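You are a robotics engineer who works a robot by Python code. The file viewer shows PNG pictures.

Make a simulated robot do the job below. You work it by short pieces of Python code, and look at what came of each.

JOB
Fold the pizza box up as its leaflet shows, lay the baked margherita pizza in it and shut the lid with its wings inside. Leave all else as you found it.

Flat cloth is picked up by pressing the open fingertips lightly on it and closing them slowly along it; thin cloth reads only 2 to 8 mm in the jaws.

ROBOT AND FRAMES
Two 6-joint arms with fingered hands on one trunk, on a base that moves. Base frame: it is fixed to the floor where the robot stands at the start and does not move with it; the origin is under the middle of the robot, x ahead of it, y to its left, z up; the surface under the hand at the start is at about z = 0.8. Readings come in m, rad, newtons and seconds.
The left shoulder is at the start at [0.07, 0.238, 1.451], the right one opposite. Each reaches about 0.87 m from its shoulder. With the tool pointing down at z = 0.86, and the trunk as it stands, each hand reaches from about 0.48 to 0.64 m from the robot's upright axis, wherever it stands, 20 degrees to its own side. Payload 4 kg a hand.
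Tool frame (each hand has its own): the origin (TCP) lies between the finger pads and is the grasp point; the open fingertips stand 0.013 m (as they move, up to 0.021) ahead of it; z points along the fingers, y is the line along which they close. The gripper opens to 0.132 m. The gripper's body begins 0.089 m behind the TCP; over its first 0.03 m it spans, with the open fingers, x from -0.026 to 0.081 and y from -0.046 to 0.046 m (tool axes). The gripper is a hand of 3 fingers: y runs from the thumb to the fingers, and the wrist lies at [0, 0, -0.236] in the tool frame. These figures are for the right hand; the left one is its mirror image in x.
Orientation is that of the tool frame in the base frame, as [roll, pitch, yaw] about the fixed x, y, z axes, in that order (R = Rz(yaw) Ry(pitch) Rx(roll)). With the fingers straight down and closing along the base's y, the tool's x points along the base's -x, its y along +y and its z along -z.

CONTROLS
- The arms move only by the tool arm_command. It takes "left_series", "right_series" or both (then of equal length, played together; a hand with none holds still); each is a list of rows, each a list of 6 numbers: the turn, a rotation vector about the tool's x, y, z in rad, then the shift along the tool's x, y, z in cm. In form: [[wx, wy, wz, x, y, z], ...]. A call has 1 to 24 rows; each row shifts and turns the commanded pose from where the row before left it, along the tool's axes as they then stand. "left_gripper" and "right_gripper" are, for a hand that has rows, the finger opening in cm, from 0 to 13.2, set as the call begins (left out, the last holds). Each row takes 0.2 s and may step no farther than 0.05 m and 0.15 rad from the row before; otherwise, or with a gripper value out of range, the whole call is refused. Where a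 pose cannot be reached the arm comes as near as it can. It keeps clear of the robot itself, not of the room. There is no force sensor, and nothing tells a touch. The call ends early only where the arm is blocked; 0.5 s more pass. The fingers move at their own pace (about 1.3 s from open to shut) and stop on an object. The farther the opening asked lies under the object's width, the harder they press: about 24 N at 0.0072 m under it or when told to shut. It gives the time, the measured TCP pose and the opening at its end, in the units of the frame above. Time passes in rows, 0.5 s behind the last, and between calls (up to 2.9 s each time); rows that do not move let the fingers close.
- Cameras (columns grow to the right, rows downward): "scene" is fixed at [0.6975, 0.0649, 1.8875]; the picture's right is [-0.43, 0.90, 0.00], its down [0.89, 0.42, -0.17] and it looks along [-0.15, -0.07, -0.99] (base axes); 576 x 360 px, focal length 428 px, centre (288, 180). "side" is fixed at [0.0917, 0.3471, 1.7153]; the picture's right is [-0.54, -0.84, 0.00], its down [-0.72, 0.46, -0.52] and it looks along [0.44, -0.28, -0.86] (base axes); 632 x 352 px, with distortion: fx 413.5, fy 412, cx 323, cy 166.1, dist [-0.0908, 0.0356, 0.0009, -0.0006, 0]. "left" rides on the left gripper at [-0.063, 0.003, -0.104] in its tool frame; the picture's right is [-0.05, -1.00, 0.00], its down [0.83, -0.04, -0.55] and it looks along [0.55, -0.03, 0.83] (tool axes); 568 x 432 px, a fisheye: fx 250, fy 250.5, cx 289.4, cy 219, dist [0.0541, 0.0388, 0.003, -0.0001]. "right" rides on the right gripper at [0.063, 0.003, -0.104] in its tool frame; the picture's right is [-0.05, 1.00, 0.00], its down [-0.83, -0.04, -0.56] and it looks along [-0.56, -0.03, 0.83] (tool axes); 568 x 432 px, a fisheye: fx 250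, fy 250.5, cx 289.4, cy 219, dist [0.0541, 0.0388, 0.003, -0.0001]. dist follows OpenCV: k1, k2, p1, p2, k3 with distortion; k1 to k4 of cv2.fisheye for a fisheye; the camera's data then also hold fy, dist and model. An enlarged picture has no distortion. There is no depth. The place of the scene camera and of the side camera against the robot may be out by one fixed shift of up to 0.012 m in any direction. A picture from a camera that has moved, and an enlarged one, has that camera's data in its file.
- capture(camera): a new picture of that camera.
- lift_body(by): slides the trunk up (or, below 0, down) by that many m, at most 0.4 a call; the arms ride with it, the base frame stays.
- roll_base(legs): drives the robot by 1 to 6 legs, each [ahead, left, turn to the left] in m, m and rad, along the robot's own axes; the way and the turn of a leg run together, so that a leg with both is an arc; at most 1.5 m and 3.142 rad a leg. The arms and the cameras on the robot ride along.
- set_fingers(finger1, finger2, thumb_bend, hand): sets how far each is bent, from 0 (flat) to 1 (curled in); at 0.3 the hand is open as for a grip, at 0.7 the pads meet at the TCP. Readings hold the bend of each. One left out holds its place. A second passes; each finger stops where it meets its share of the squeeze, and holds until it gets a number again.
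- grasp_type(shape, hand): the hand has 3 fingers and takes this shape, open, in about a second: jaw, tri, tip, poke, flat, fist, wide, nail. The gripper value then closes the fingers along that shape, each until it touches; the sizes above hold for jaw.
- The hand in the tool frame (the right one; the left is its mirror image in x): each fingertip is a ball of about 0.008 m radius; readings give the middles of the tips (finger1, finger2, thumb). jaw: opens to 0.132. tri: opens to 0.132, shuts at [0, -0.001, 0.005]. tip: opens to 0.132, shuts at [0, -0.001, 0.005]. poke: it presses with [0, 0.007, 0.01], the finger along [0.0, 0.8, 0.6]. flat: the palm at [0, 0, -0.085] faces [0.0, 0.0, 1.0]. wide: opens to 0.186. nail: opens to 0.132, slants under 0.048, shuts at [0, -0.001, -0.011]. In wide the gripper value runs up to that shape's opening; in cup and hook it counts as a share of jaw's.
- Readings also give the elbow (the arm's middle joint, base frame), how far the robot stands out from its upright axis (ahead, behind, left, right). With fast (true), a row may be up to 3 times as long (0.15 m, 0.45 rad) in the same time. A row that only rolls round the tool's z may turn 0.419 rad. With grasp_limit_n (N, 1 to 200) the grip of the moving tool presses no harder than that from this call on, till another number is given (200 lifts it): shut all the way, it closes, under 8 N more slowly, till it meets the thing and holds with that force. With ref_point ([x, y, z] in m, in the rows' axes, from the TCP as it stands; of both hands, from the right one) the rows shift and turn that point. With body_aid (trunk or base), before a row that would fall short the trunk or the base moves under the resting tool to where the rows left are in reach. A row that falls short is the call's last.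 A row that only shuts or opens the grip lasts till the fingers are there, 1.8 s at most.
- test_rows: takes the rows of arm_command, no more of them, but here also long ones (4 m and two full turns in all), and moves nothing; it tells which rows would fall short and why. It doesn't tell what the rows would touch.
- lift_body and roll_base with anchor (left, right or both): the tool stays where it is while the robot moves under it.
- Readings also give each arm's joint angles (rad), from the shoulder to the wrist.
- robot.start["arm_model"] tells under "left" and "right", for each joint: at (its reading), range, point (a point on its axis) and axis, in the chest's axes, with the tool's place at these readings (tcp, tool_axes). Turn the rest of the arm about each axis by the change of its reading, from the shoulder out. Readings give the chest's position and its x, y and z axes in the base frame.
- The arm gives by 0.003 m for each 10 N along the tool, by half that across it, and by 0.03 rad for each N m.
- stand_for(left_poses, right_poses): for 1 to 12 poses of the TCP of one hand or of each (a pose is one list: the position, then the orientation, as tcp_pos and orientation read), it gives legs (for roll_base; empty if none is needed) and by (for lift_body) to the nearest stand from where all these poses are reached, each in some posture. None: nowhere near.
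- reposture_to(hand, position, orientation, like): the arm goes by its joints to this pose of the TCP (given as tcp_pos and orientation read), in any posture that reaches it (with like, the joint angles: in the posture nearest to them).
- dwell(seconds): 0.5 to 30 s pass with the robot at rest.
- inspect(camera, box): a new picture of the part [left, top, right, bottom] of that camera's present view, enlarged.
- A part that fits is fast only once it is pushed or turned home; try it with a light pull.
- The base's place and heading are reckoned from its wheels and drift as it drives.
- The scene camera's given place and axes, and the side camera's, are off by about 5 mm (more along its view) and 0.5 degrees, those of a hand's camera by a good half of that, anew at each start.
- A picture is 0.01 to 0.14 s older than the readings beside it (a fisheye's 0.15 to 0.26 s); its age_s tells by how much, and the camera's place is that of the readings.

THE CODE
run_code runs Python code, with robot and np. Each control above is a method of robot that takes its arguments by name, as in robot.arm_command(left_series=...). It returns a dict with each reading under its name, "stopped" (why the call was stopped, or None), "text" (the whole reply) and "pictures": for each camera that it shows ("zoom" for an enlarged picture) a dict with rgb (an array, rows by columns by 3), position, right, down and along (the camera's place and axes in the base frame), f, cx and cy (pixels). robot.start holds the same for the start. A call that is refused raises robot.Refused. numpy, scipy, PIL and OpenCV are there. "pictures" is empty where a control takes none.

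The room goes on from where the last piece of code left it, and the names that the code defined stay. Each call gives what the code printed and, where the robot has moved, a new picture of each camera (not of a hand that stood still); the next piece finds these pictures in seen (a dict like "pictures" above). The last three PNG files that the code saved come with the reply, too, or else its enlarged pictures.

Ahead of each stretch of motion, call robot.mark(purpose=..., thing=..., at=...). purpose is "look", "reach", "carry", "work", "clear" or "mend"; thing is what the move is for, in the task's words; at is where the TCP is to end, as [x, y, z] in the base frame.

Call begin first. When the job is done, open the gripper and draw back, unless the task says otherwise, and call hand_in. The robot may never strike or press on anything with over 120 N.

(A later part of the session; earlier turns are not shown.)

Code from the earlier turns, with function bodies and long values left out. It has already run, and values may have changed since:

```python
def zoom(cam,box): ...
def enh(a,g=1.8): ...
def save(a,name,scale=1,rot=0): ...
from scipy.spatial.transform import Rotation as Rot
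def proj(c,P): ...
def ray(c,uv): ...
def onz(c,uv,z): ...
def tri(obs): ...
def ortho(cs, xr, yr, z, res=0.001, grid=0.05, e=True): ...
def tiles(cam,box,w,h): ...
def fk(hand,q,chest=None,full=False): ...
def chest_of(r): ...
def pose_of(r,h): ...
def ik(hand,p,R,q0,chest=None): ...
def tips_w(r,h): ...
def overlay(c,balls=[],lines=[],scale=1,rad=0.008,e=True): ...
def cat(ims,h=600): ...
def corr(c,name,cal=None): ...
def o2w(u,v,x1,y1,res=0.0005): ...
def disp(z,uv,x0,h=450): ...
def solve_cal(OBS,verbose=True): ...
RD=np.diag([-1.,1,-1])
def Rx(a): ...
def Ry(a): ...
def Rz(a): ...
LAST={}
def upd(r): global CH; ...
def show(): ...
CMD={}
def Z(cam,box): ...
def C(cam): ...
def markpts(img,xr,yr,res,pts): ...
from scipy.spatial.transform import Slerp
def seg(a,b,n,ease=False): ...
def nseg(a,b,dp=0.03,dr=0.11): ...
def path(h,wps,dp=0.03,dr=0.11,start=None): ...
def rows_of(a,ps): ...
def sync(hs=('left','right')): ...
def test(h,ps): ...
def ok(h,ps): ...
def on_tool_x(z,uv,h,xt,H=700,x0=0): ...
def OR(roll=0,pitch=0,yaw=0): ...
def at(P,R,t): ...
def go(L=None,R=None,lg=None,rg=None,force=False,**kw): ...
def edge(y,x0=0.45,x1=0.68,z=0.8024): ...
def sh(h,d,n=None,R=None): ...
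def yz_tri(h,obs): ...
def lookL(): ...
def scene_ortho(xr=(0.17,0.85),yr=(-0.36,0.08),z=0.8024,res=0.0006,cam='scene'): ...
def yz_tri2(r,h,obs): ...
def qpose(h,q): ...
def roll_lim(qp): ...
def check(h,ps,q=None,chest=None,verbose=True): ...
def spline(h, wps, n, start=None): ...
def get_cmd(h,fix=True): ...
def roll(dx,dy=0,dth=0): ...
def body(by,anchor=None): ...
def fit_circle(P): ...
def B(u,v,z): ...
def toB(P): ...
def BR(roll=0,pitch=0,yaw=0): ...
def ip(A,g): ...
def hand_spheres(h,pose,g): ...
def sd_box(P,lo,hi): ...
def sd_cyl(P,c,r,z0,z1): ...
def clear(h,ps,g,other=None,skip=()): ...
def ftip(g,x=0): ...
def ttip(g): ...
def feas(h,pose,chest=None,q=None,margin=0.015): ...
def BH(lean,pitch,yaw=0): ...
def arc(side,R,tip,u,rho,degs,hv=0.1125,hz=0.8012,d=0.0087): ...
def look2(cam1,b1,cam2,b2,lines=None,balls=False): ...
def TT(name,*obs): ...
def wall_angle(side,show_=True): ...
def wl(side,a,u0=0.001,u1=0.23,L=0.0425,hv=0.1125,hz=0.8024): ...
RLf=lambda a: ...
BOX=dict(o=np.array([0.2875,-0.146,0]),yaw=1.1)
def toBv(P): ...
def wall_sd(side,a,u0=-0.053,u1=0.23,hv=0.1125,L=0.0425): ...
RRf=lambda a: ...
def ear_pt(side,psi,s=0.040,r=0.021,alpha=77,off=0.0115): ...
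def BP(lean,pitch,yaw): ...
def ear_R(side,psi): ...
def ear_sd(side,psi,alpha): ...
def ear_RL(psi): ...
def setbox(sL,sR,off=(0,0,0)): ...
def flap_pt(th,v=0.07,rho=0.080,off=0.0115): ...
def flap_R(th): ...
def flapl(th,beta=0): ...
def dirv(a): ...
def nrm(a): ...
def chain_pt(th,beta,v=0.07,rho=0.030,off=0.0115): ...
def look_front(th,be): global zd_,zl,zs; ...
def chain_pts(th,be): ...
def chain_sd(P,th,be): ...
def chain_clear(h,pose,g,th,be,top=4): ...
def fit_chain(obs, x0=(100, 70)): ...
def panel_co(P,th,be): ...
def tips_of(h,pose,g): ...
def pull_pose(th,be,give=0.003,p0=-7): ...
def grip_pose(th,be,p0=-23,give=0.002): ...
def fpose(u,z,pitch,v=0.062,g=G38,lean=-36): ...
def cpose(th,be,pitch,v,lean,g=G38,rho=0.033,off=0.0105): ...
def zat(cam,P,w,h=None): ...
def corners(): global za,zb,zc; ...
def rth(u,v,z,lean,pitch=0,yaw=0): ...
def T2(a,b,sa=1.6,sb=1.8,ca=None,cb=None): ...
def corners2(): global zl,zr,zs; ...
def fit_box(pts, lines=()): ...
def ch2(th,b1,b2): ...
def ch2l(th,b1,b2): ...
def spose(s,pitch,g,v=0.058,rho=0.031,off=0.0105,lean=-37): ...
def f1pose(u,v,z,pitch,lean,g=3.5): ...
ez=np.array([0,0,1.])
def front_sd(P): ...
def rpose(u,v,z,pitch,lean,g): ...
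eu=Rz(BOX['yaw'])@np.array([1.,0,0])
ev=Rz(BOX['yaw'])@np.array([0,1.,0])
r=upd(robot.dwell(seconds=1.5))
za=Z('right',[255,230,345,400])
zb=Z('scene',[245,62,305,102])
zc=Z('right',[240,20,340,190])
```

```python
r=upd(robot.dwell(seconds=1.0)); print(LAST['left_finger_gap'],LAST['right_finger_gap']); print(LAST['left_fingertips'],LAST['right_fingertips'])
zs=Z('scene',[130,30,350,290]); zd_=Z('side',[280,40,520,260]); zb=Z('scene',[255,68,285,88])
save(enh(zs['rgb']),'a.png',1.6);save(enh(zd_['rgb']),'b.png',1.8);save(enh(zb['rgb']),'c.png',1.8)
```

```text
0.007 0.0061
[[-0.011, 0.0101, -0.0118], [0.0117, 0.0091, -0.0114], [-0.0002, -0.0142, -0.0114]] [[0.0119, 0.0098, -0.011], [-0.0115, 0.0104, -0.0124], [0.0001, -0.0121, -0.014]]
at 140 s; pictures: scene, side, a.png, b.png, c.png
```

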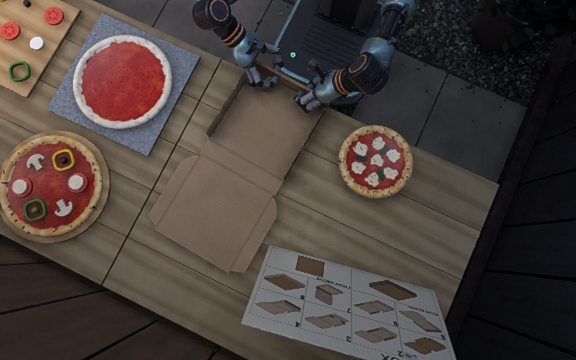

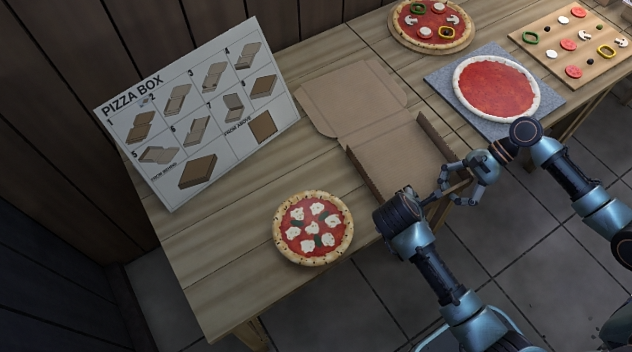

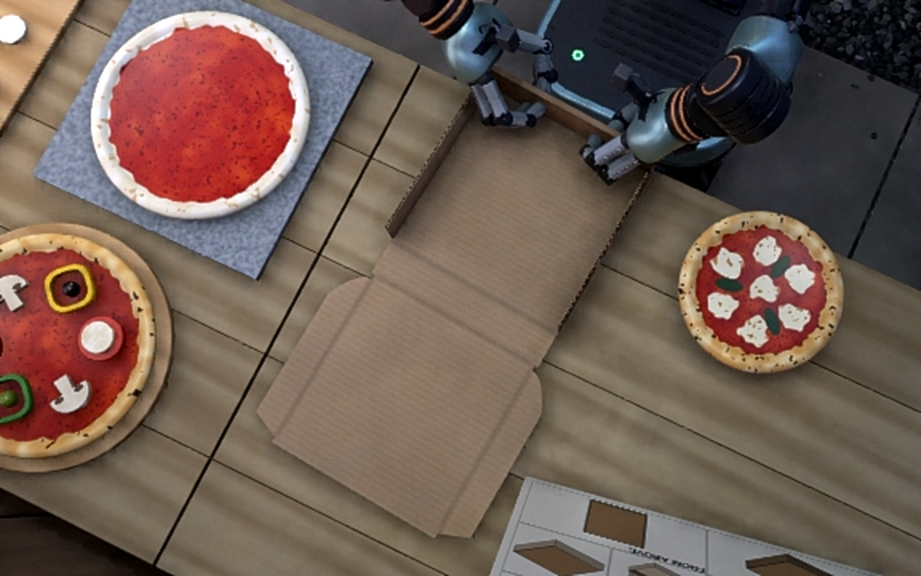

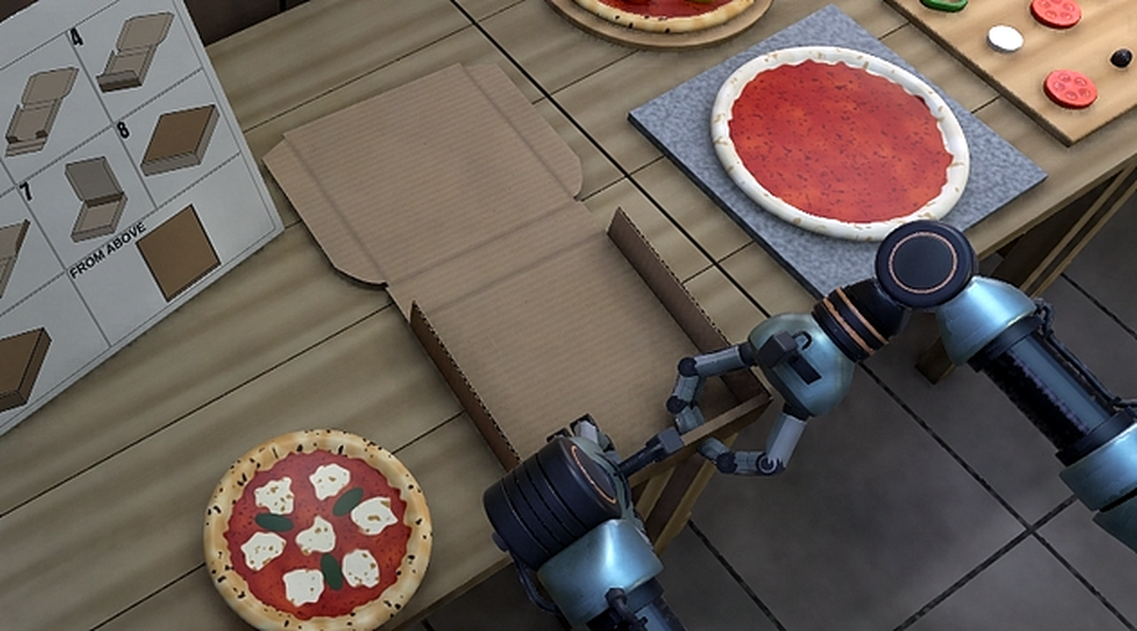

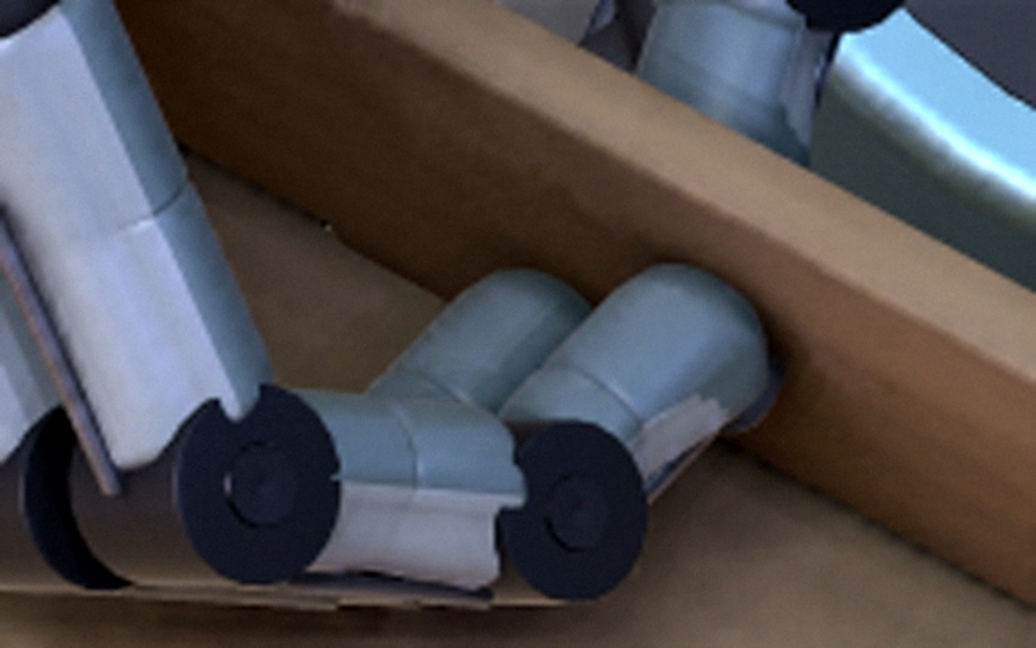

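```python
for n,a,b in (('lidL',(437,537),(284,133)),('lidR',(273,441),(461,63)),('RwallBot',(392,238),(609,233)),('RwallTop',(387,227),(618,207)),('LwallTop',(560,329),(414,301)),('wingL rear',(534,369),(386,284)),('wingR rear',(371,278),(575,200)),('wingLfar',(471,537),(263,160)),('wingRfar',(257,411),(495,66))):
    P,e=T2(a,b); print(n,P.round(4),round(e,4),toB(P).round(4))
```

```text
lidL [ 0.823  -0.047   0.8132] 0.0015 [0.4983 0.1099 0.8132]
lidR [ 0.8094 -0.2634  0.8088] 0.0011 [ 0.5014 -0.1069  0.8088]
RwallBot [ 0.541  -0.2494  0.8121] 0.0001 [ 0.2326 -0.1134  0.8121]
RwallTop [ 0.5388 -0.2476  0.856 ] 0.0002 [ 0.2303 -0.1118  0.856 ]
LwallTop [ 0.5573 -0.0239  0.8517] 0.0041 [0.2316 0.1126 0.8517]
wingL rear [ 0.6076 -0.0315  0.8126] 0.0007 [0.2823 0.1089 0.8126]
wingR rear [ 0.5937 -0.2504  0.8076] 0.0004 [ 0.2853 -0.1104  0.8076]
wingLfar [ 0.8074 -0.0128  0.8076] 0.0004 [0.4801 0.1429 0.8076]
wingRfar [ 0.7884 -0.296   0.8051] 0.0018 [ 0.4829 -0.141   0.8051]
at 140 s; pictures: none, as the robot has not moved
```

```python
robot.mark(purpose='work',thing='front wall tabs (test that they hold)',at=CMD['right'][0].tolist())
go(L=[CMD['left']]*2,R=[CMD['right']]*2,lg=2.2,rg=2.2); show()
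za=Z('right',[235,150,365,400]); zb=Z('scene',[240,55,330,125]); zc=Z('left',[215,100,345,390])
save(enh(za['rgb']),'a.png',1.8);save(enh(zb['rgb']),'b.png',2.2);save(enh(zc['rgb']),'c.png',1.8)
```

```text
left [ 0.3269 -0.0806  0.8067] gap 0.0217 nail  err(mm) [0.2 1.1 0.2] rot 0.005 
   q [0.059, -0.127, 0.0, 1.686, 0.48, -1.559, -0.117] 
   tips [[0.3419, -0.0856, 0.8268], [0.3455, -0.0656, 0.8135], [0.3043, -0.0728, 0.8099]] 
   tool [[-0.012, 0.0198, -0.0109], [0.0123, 0.0186, -0.011], [0.0002, -0.0216, -0.0107]]
right [ 0.3196 -0.1586  0.816 ] gap 0.02 nail  err(mm) [ 0.7  0.1 -0.1] rot 0.004 
   q [0.091, -0.141, 0.0, 1.573, 0.688, -1.546, 0.079] 
   tips [[0.3374, -0.1588, 0.8328], [0.3362, -0.1763, 0.8153], [0.2984, -0.1661, 0.8233]] 
   tool [[0.0125, 0.0186, -0.0099], [-0.0123, 0.0177, -0.0112], [0.0002, -0.0203, -0.0122]]
chest [-0.1438, -0.146, 1.287] base [-0.1433, -0.1456, 0.002] t 141.9
at 142 s; pictures: scene, right, left, side, a.png, b.png, c.png
```

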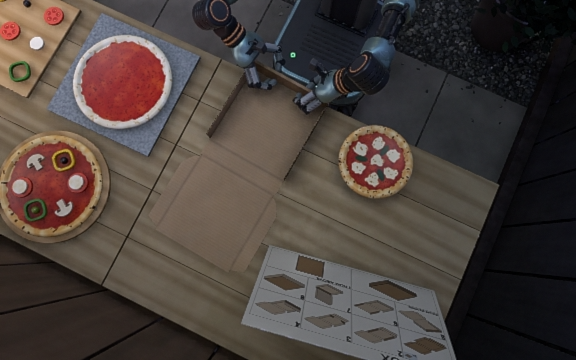

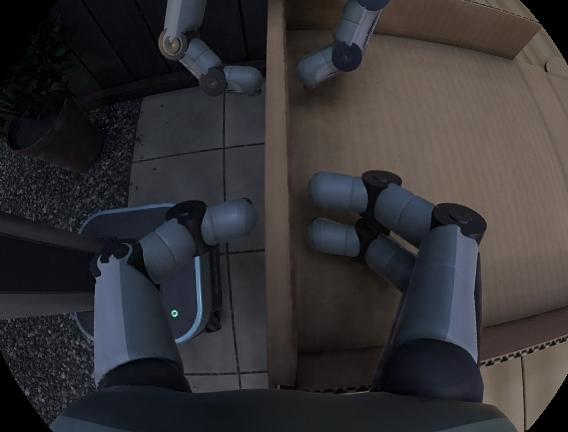

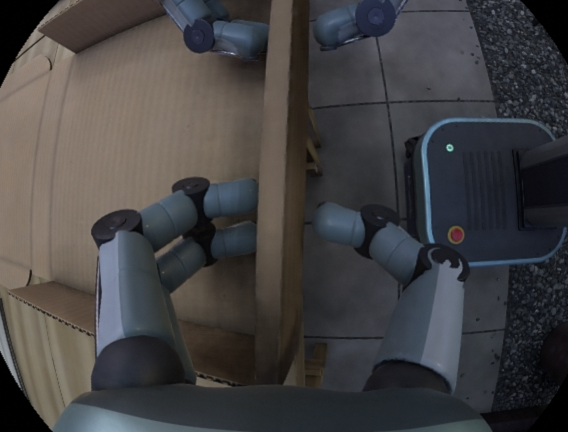

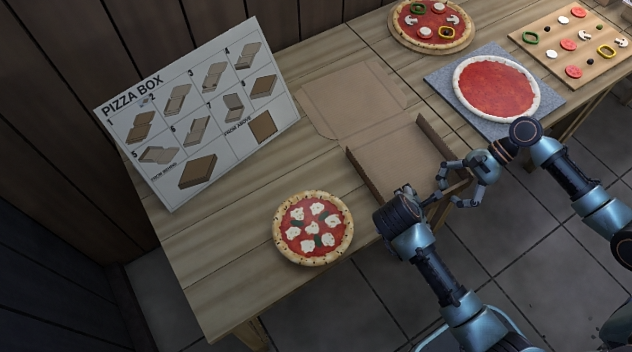

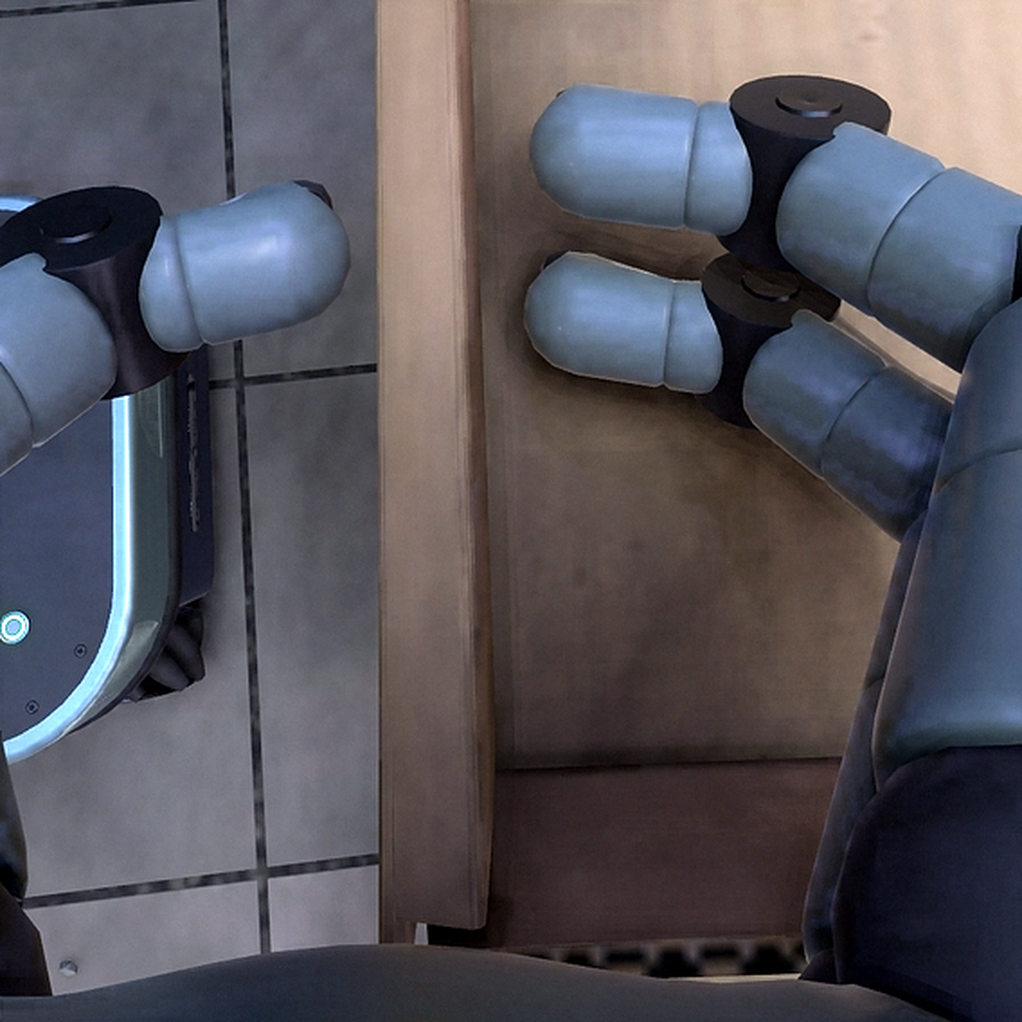

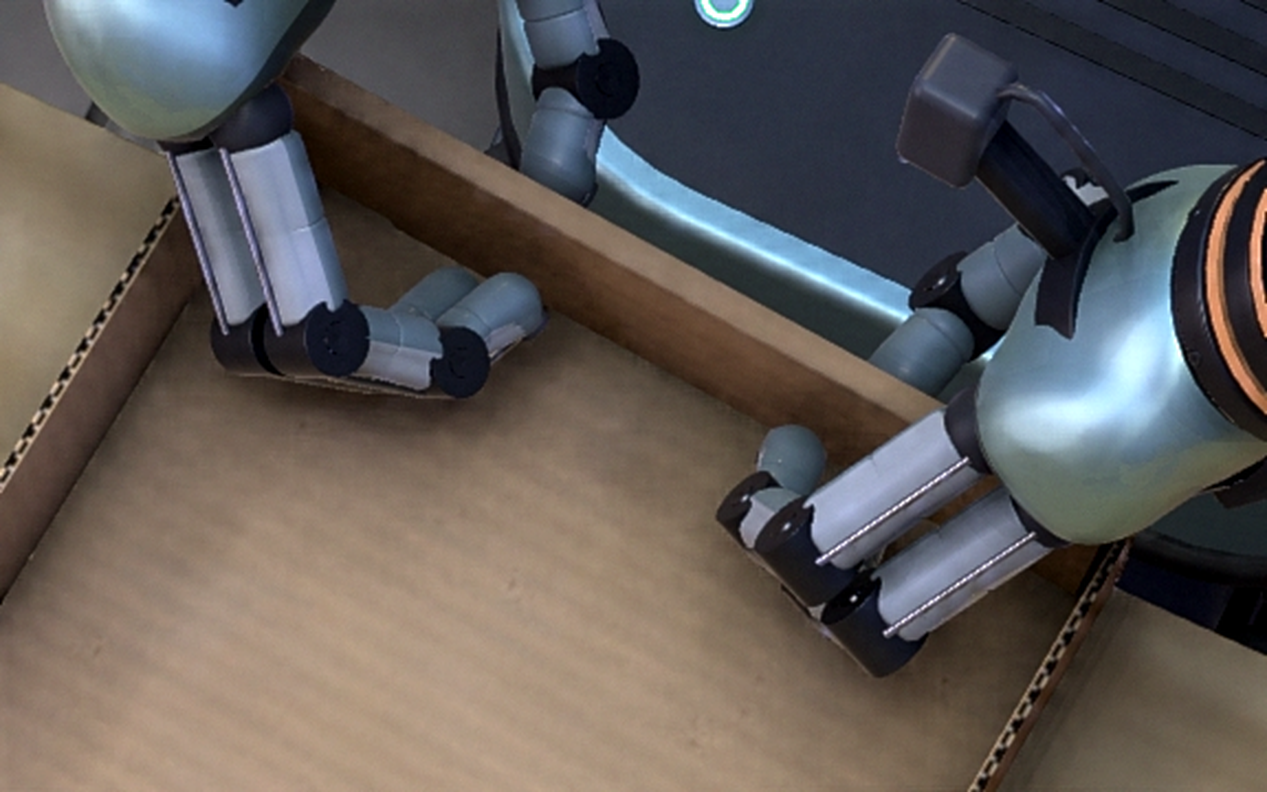

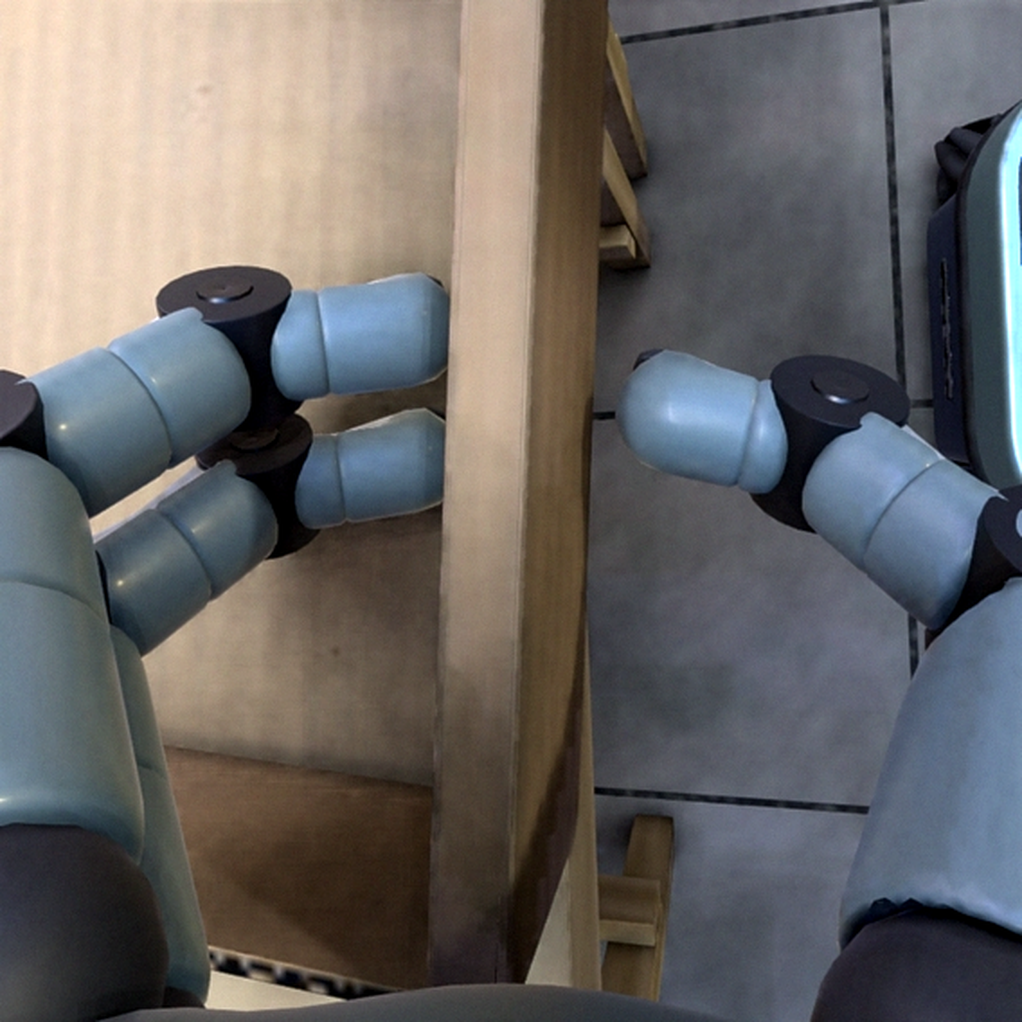

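```python
za=Z('right',[270,20,330,130]); zb=Z('scene',[250,66,298,96]); zc=Z('right',[275,240,325,360])
def enh2(a,lo=1,hi=99):
    a=a.astype(float); l,h=np.percentile(a,[lo,hi]); return (np.clip((a-l)/(h-l),0,1)**0.7*255).astype(np.uint8)
save(enh2(za['rgb']),'a.png',1.6);save(enh2(zb['rgb']),'b.png',2.2);save(enh2(zc['rgb']),'c.png',1.6)
```

```text
at 142 s; pictures: a.png, b.png, c.png
```

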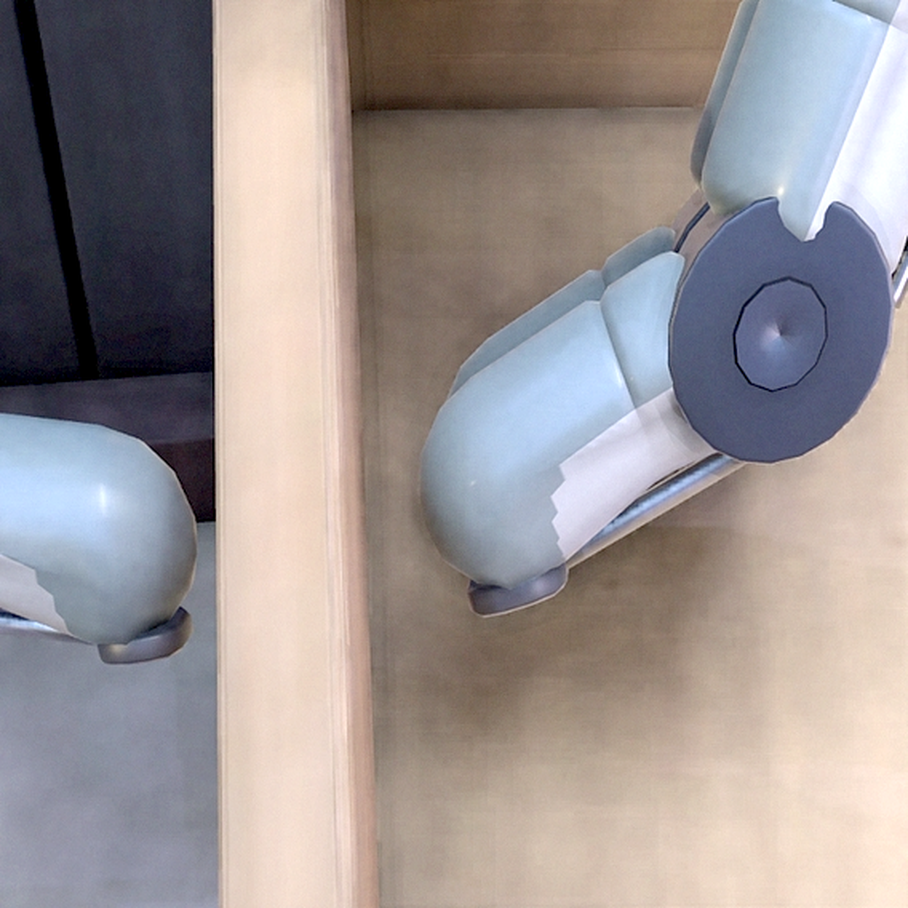

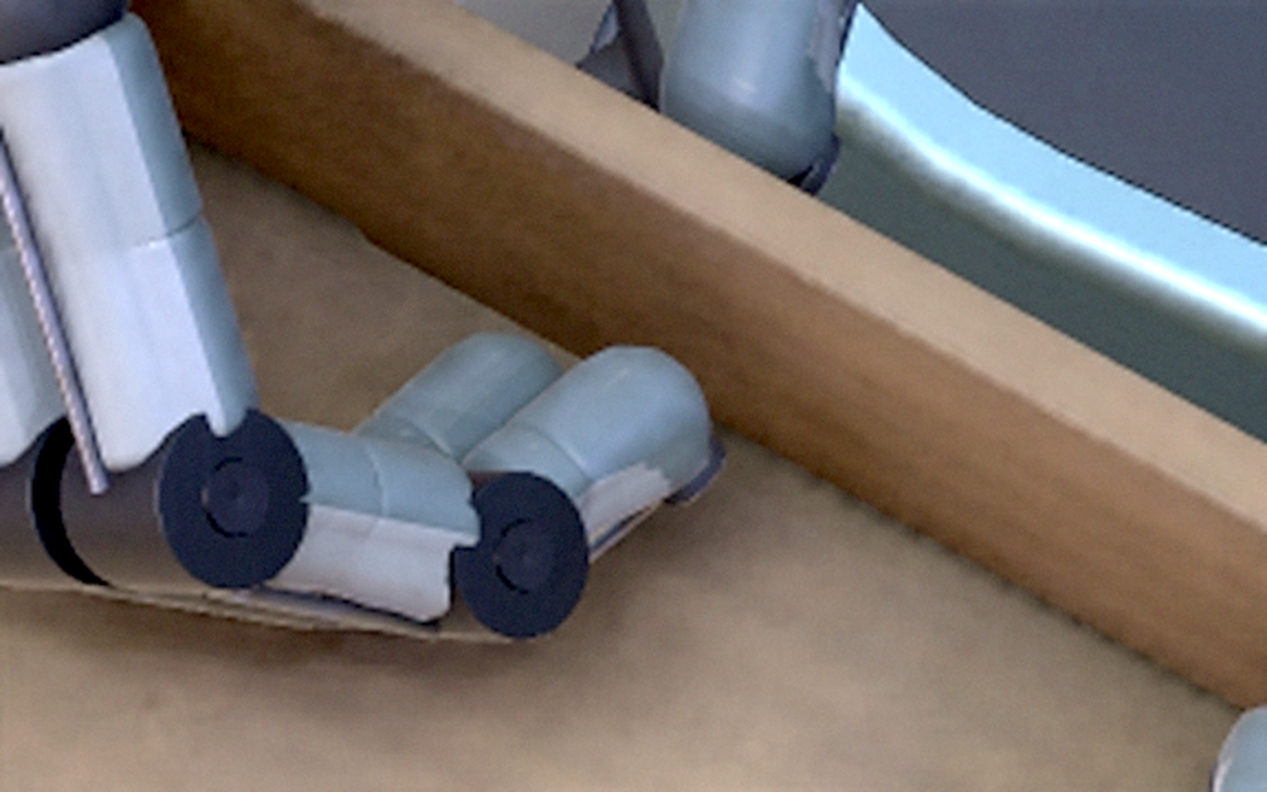

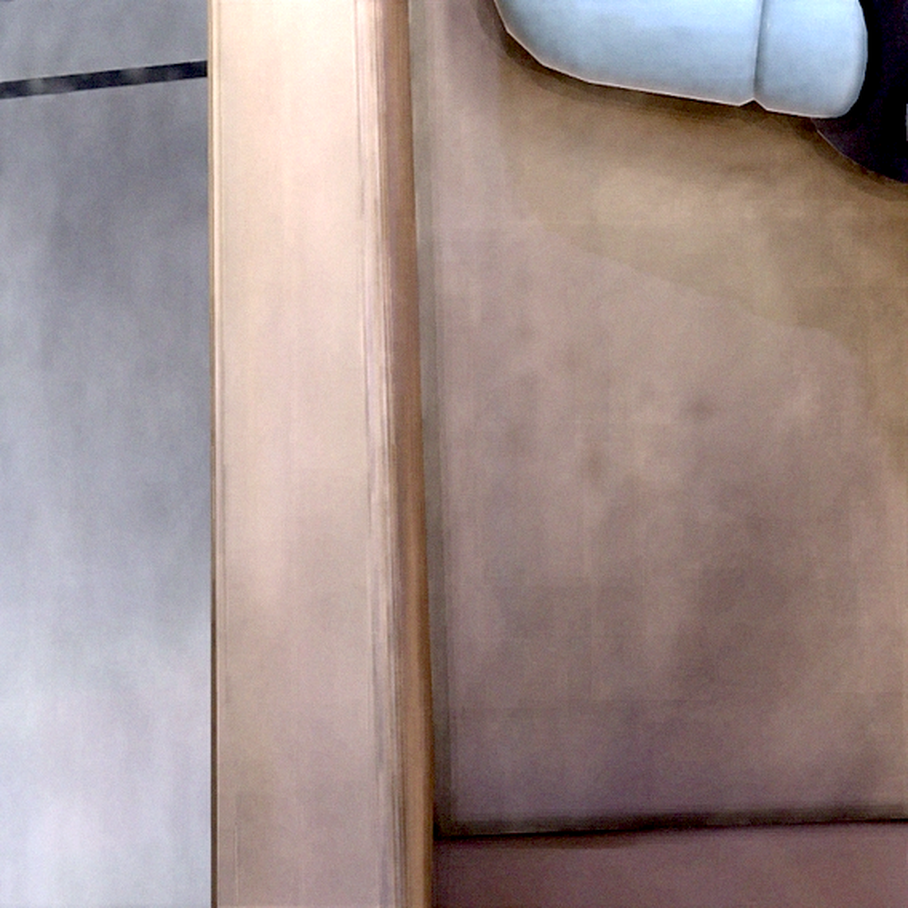

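```python
fit_box([],[(C_,p,a,b) for C_,p,a,b in []]) if False else None
zs=Z('scene',[130,30,350,290]); zd_=Z('side',[280,40,520,260])
def outl(z=0.8024):
    L=[[B(0,s*0.1125,z),B(0.2335,s*0.1125,z),B(0.277,s*0.112,z),B(0.277,s*0.108,z),B(0.501,s*0.108,z)] for s in (1,-1)]
    L+=[[B(u,-0.108,z),B(u,0.108,z)] for u in (0.2335,0.277,0.501)]+[[B(0.33,s*0.1435,z),B(0.483,s*0.1435,z)] for s in (1,-1)]
    return L
save(overlay(zs,[],outl(),2.2),'a.png')
def RW(s,lam,p=38,az=20): return Rz(BOX['yaw'])@Rx(-s*lam)@Rz(-s*az)@Ry(-p)@Rz(-180 if s>0 else 0)@RD
B0=dict(BOX); tt62=ttip(6.2); print(tt62)
pR,RR_=CMD['right']; rel=(toB(pR),Rz(-BOX['yaw'])@RR_)
def tilt_pose(pose,a,k=1.0):
    E=np.array([0.331,0,0.80]); return (E+Ry(-a)@(pose[0]-E),Ry(-a*k)@pose[1])
for x0,y0 in ((0.206,-0.1456),(0.206,-0.16),(0.221,-0.1456),(0.221,-0.155)):
    BOX['o']=np.array([x0,y0,0]); BOX['yaw']=0.
    w=(B(*rel[0]),rel[1]); print(x0,y0)
    for k in (0.3,1): check('right',path('right',[(*w,5),(*tilt_pose(w,10,k),3)]))
    for h,s in (('left',1),('right',-1)):
        for lam,v,z in ((33,0.17,0.0105),(0,0.136,0.019),(0,0.105,0.033)):
            print('   ',lam,end=' '); check(h,[at(B(0.375,s*v,0.8+z),RW(s,lam),tt62)],q=[0.8,0,0,0.6,0,-1,-1.5])
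BOX.update(B0)
```

```text
[ 0.     -0.0393 -0.0022]
0.206 -0.1456
right n 8 jmargin 0.27 body 0.024 elbow 1.64 err 0.0000 jump 0.07 bad [] q [-0.23 -0.08  0.    1.84  0.76 -1.55 -0.07]
right n 8 jmargin 0.27 body 0.024 elbow 1.64 err 0.0000 jump 0.07 bad [] q [-0.29 -0.09  0.    1.88  0.77 -1.46 -0.17]
    33 left n 1 jmargin 0.48 body 0.311 elbow 0.80 err 0.0000 jump 1.02 bad [] q [ 0.6   0.08  0.    0.8   1.02 -0.89 -2.21]
    0 left n 1 jmargin 0.23 body 0.056 elbow 0.97 err 0.0000 jump 0.39 bad [] q [ 0.58 -0.17  0.    0.97  0.05 -0.91 -1.89]
    0 left n 1 jmargin 0.17 body -0.002 elbow 0.98 err 0.0000 jump 0.38 bad [0] q [ 0.59 -0.23  0.    0.98 -0.02 -0.93 -1.85]
    33 right n 1 jmargin 0.48 body 0.312 elbow 0.81 err 0.0000 jump 1.02 bad [] q [ 0.59  0.08  0.    0.81  1.02 -0.89 -2.2 ]
    0 right n 1 jmargin 0.23 body 0.057 elbow 0.97 err 0.0000 jump 0.39 bad [] q [ 0.57 -0.17  0.    0.97  0.05 -0.92 -1.89]
    0 right n 1 jmargin 0.17 body -0.001 elbow 0.98 err 0.0000 jump 0.38 bad [0] q [ 0.58 -0.23  0.    0.98 -0.03 -0.94 -1.84]
0.206 -0.16
right n 8 jmargin 0.28 body 0.033 elbow 1.64 err 0.0000 jump 0.07 bad [] q [-0.23 -0.03  0.    1.84  0.81 -1.55 -0.05]
right n 8 jmargin 0.28 body 0.033 elbow 1.64 err 0.0000 jump 0.07 bad [] q [-0.29 -0.03  0.    1.88  0.82 -1.45 -0.16]
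    33 left n 1 jmargin 0.45 body 0.285 elbow 0.81 err 0.0000 jump 0.99 bad [] q [ 0.59  0.05  0.    0.81  0.99 -0.88 -2.19]
    0 left n 1 jmargin 0.20 body 0.033 elbow 0.95 err 0.0000 jump 0.37 bad [] q [ 0.58 -0.2   0.    0.95  0.02 -0.9  -1.87]
    0 left n 1 jmargin 0.14 body -0.024 elbow 0.95 err 0.0000 jump 0.35 bad [0] q [ 0.6  -0.26  0.    0.95 -0.06 -0.92 -1.83]
    33 right n 1 jmargin 0.51 body 0.339 elbow 0.80 err 0.0000 jump 1.05 bad [] q [ 0.6   0.1   0.    0.8   1.05 -0.9  -2.22]
    0 right n 1 jmargin 0.26 body 0.082 elbow 0.99 err 0.0000 jump 0.41 bad [] q [ 0.57 -0.14  0.    0.99  0.08 -0.93 -1.91]
    0 right n 1 jmargin 0.20 body 0.023 elbow 1.01 err 0.0000 jump 0.41 bad [] q [ 0.57 -0.21  0.    1.01  0.01 -0.95 -1.86]
0.221 -0.1456
right n 8 jmargin 0.27 body 0.026 elbow 1.63 err 0.0000 jump 0.06 bad [] q [-0.18 -0.08  0.    1.81  0.76 -1.56 -0.05]
right n 8 jmargin 0.27 body 0.026 elbow 1.63 err 0.0000 jump 0.07 bad [] q [-0.24 -0.08  0.    1.85  0.77 -1.47 -0.16]
    33 left n 1 jmargin 0.47 body 0.334 elbow 0.65 err 0.0000 jump 1.06 bad [] q [ 0.69  0.07  0.    0.65  1.06 -0.86 -2.28]
    0 left n 1 jmargin 0.24 body 0.086 elbow 0.85 err 0.0000 jump 0.39 bad [] q [ 0.65 -0.16  0.    0.85  0.07 -0.87 -1.89]
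    0 left n 1 jmargin 0.18 body 0.031 elbow 0.86 err 0.0000 jump 0.34 bad [] q [ 0.66 -0.22  0.    0.86 -0.01 -0.89 -1.84]
    33 right n 1 jmargin 0.48 body 0.334 elbow 0.67 err 0.0000 jump 1.06 bad [] q [ 0.68  0.08  0.    0.67  1.06 -0.86 -2.27]
    0 right n 1 jmargin 0.24 body 0.086 elbow 0.86 err 0.0000 jump 0.39 bad [] q [ 0.64 -0.16  0.    0.86  0.06 -0.87 -1.89]
    0 right n 1 jmargin 0.18 body 0.032 elbow 0.87 err 0.0000 jump 0.34 bad [] q [ 0.65 -0.22  0.    0.87 -0.01 -0.89 -1.84]
0.221 -0.155
right n 8 jmargin 0.27 body 0.031 elbow 1.63 err 0.0000 jump 0.06 bad [] q [-0.18 -0.05  0.    1.81  0.79 -1.56 -0.05]
right n 8 jmargin 0.27 body 0.031 elbow 1.63 err 0.0000 jump 0.07 bad [] q [-0.24 -0.05  0.    1.85  0.8  -1.47 -0.15]
    33 left n 1 jmargin 0.46 body 0.317 elbow 0.66 err 0.0000 jump 1.04 bad [] q [ 0.68  0.06  0.    0.66  1.04 -0.85 -2.27]
    0 left n 1 jmargin 0.22 body 0.071 elbow 0.84 err 0.0000 jump 0.38 bad [] q [ 0.65 -0.18  0.    0.84  0.04 -0.86 -1.88]
    0 left n 1 jmargin 0.16 body 0.017 elbow 0.84 err 0.0000 jump 0.32 bad [] q [ 0.67 -0.24  0.    0.84 -0.03 -0.88 -1.82]
    33 right n 1 jmargin 0.49 body 0.351 elbow 0.66 err 0.0000 jump 1.07 bad [] q [ 0.68  0.09  0.    0.66  1.07 -0.87 -2.29]
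    0 right n 1 jmargin 0.26 body 0.101 elbow 0.87 err 0.0000 jump 0.40 bad [] q [ 0.64 -0.15  0.    0.87  0.08 -0.88 -1.9 ]
    0 right n 1 jmargin 0.20 body 0.046 elbow 0.89 err 0.0000 jump 0.35 bad [] q [ 0.65 -0.2   0.    0.89  0.01 -0.9  -1.85]
at 142 s; pictures: a.png
```

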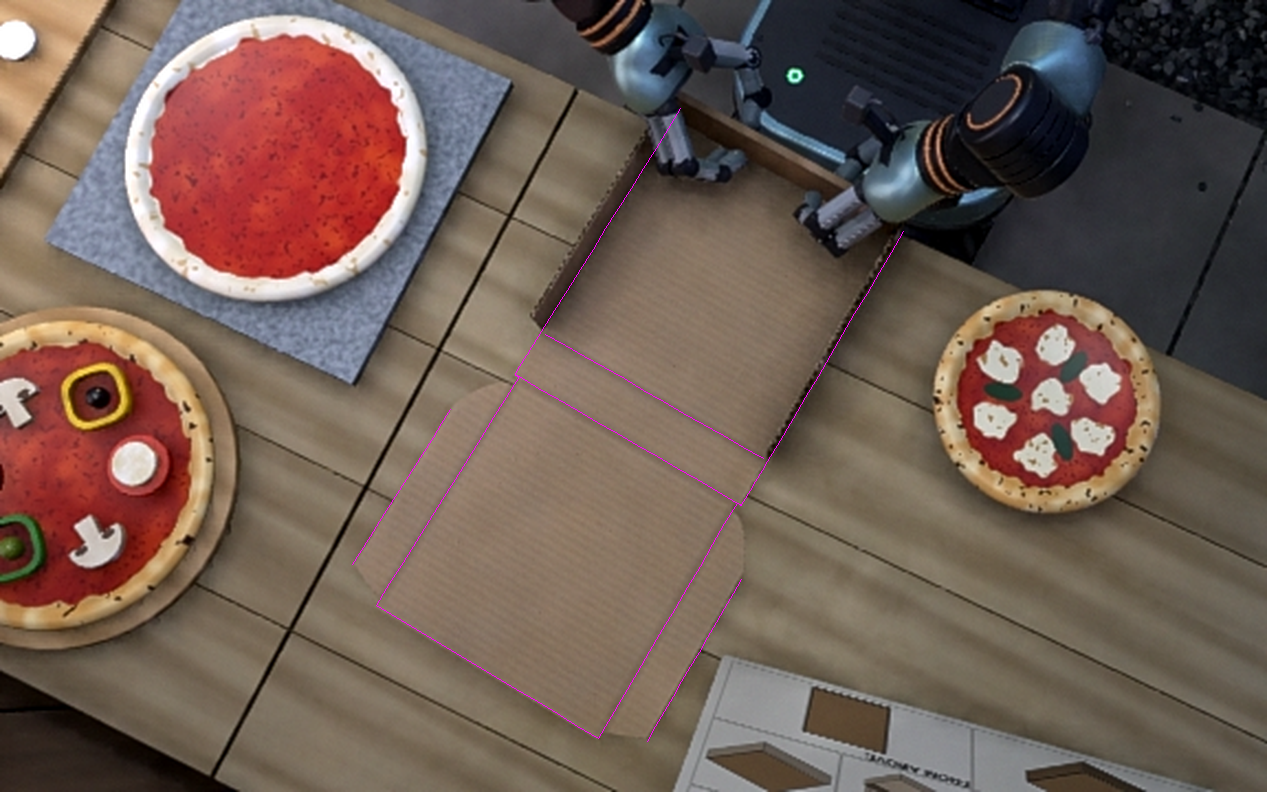

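```python
pL,RL_=CMD['left']
L1=path('left',[(pL+0.062*ez+0.006*ev-0.001*eu,RL_,3)]); clear('left',L1,3.8)
BOX['o']=np.array([0.211,-0.1456,0]); BOX['yaw']=0.
w=(B(*rel[0]),rel[1]); wt=tilt_pose(w,10,0.9)
R2=spline('right',[w],9)+path('right',[(*wt,4)],start=w); check('right',R2)
def thp(s,u,v,z,lam,p=38,az=20): return at(B(u,s*v,0.8+z),RW(s,lam,p,az),tt62)
Lpre=thp(1,0.375,0.176,0.034,33)
mid=(np.array([0.45,-0.02,0.905]),Slerp([0,1],Rot.from_matrix([RL_,Lpre[1]]))(0.55).as_matrix())
L2=spline('left',[mid,(Lpre[0]+0.025*ez-0.01*eu,Lpre[1]),Lpre],16,start=L1[-1]); check('left',L1+L2)
clear('left',L2,6.2,(R2,1),skip=('flap',)); print((toBv(tips_of('left',Lpre,6.2))-[0,0,0.8]).round(4))
for lam,v,z in ((33,0.176,0.0105),(33,0.128,0.0105),(0,0.136,0.019),(6,0.105,0.033)):
    for h,s in (('left',1),('right',-1)):
        p=thp(s,0.375,v,z,lam); clear(h,[p],6.2,([thp(-s,0.375,v,z,lam)],6.2),skip=('flap',))
    print((toBv(tips_of('right',p,6.2))-[0,0,0.8]).round(4).tolist())
```

```text
left clear: {'table': '28mm@0 f2_0', 'wallL': '36mm@0 f2_1', 'flap': '9mm@1 th_0'}
right n 13 jmargin 0.26 body 0.021 elbow 1.60 err 0.0000 jump 0.05 bad [] q [-0.27 -0.09  0.    1.87  0.76 -1.48 -0.15]
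left n 19 jmargin 0.27 body 0.029 elbow 0.88 err 0.0000 jump 0.20 bad [] q [ 0.6   0.09  0.    0.88  0.99 -0.94 -2.14]
left clear: {'table': '24mm@15 th_1', 'pizza': '20mm@15 cam', 'wallL': '20mm@2 th_0'}
[[0.3402 0.1126 0.0652]
 [0.358  0.1153 0.0811]
 [0.375  0.176  0.034 ]]
left clear: {'table': '1mm@0 th_1', 'pizza': '10mm@0 cam'}
right clear: {'table': '1mm@0 th_1', 'stone': '-6mm@0 th_2'}
[[0.3402, -0.1126, 0.0417], [0.358, -0.1153, 0.0576], [0.375, -0.176, 0.0105]]
left clear: {'table': '1mm@0 th_1', 'pizza': '48mm@0 neck', 'wallL': '25mm@0 cam'}
right clear: {'table': '1mm@0 th_1', 'stone': '37mm@0 th_2', 'wallR': '25mm@0 cam'}
[[0.3402, -0.0646, 0.0417], [0.358, -0.0673, 0.0576], [0.375, -0.128, 0.0105]]
left clear: {'table': '3mm@0 f1_0', 'wallL': '17mm@0 cam'}
right clear: {'table': '3mm@0 f1_0', 'stone': '55mm@0 th_2', 'wallR': '17mm@0 cam'}
[[0.3402, -0.0659, 0.0107], [0.358, -0.0594, 0.0254], [0.375, -0.136, 0.019]]
left clear: {'table': '23mm@0 th_0', 'wallL': '19mm@0 cam', 'hand': '21mm@0 f2_1'}
right clear: {'table': '23mm@0 th_0', 'wallR': '19mm@0 cam', 'hand': '21mm@0 f2_1'}
[[0.3402, -0.0344, 0.032], [0.358, -0.0295, 0.0474], [0.375, -0.105, 0.033]]
at 142 s; pictures: none, as the robot has not moved
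```

```python
Lpre=thp(1,0.375,0.168,0.036,33)
L2=spline('left',[mid,(Lpre[0]+0.025*ez-0.01*eu,Lpre[1]),Lpre],16,start=L1[-1]); q,okk=check('left',L1+L2)
robot.mark(purpose='clear',thing='front wall',at=L1[-1][0].tolist())
go(L=L1,R=[CMD['right']]*3,lg=3.8,rg=0.0); print(LAST['right_finger_gap'])
robot.mark(purpose='work',thing='box, tipped to reach under the lid wings',at=wt[0].tolist())
go(L=L2,R=R2,lg=6.2); show()
zs=Z('scene',[130,0,350,260]); zd_=Z('side',[300,50,540,290]); zl=C('left')
save(enh(zs['rgb']),'a.png',1.6);save(enh(zd_['rgb']),'b.png',1.8);save(overlay(zl,tips_w(LAST,'left'),[],2),'c.png')
```

```text
left n 19 jmargin 0.27 body 0.029 elbow 0.89 err 0.0000 jump 0.20 bad [] q [ 0.59  0.07  0.    0.89  0.97 -0.94 -2.12]
0.0084
left [ 0.5737 -0.0089  0.8537] gap 0.0623 nail  err(mm) [-0.1  1.  -1.2] rot 0.005 
   q [0.59, 0.075, 0.0, 0.906, 0.958, -0.944, -2.112] 
   tips [[0.5503, -0.0398, 0.8663], [0.569, -0.0378, 0.8827], [0.5862, 0.0246, 0.8352]] 
   tool [[-0.0124, 0.0388, -0.0016], [0.0125, 0.0392, -0.0011], [0.0007, -0.0402, -0.003]]
right [ 0.2144 -0.1854  0.7952] gap 0.0041 nail  err(mm) [ 0.2  0.3 -0.5] rot 0.002 
   q [-0.269, -0.086, 0.0, 1.871, 0.763, -1.478, -0.155] 
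   tips [[0.2201, -0.1855, 0.8124], [0.225, -0.2014, 0.7965], [0.2021, -0.1945, 0.8014]] 
   tool [[0.0115, 0.0091, -0.0106], [-0.0114, 0.0105, -0.0114], [0.0004, -0.0109, -0.0124]]
chest [-0.1434, -0.1457, 1.287] base [-0.1433, -0.1456, 0.002] t 147.3
at 147 s; pictures: scene, right, left, side, a.png, b.png, c.png
```

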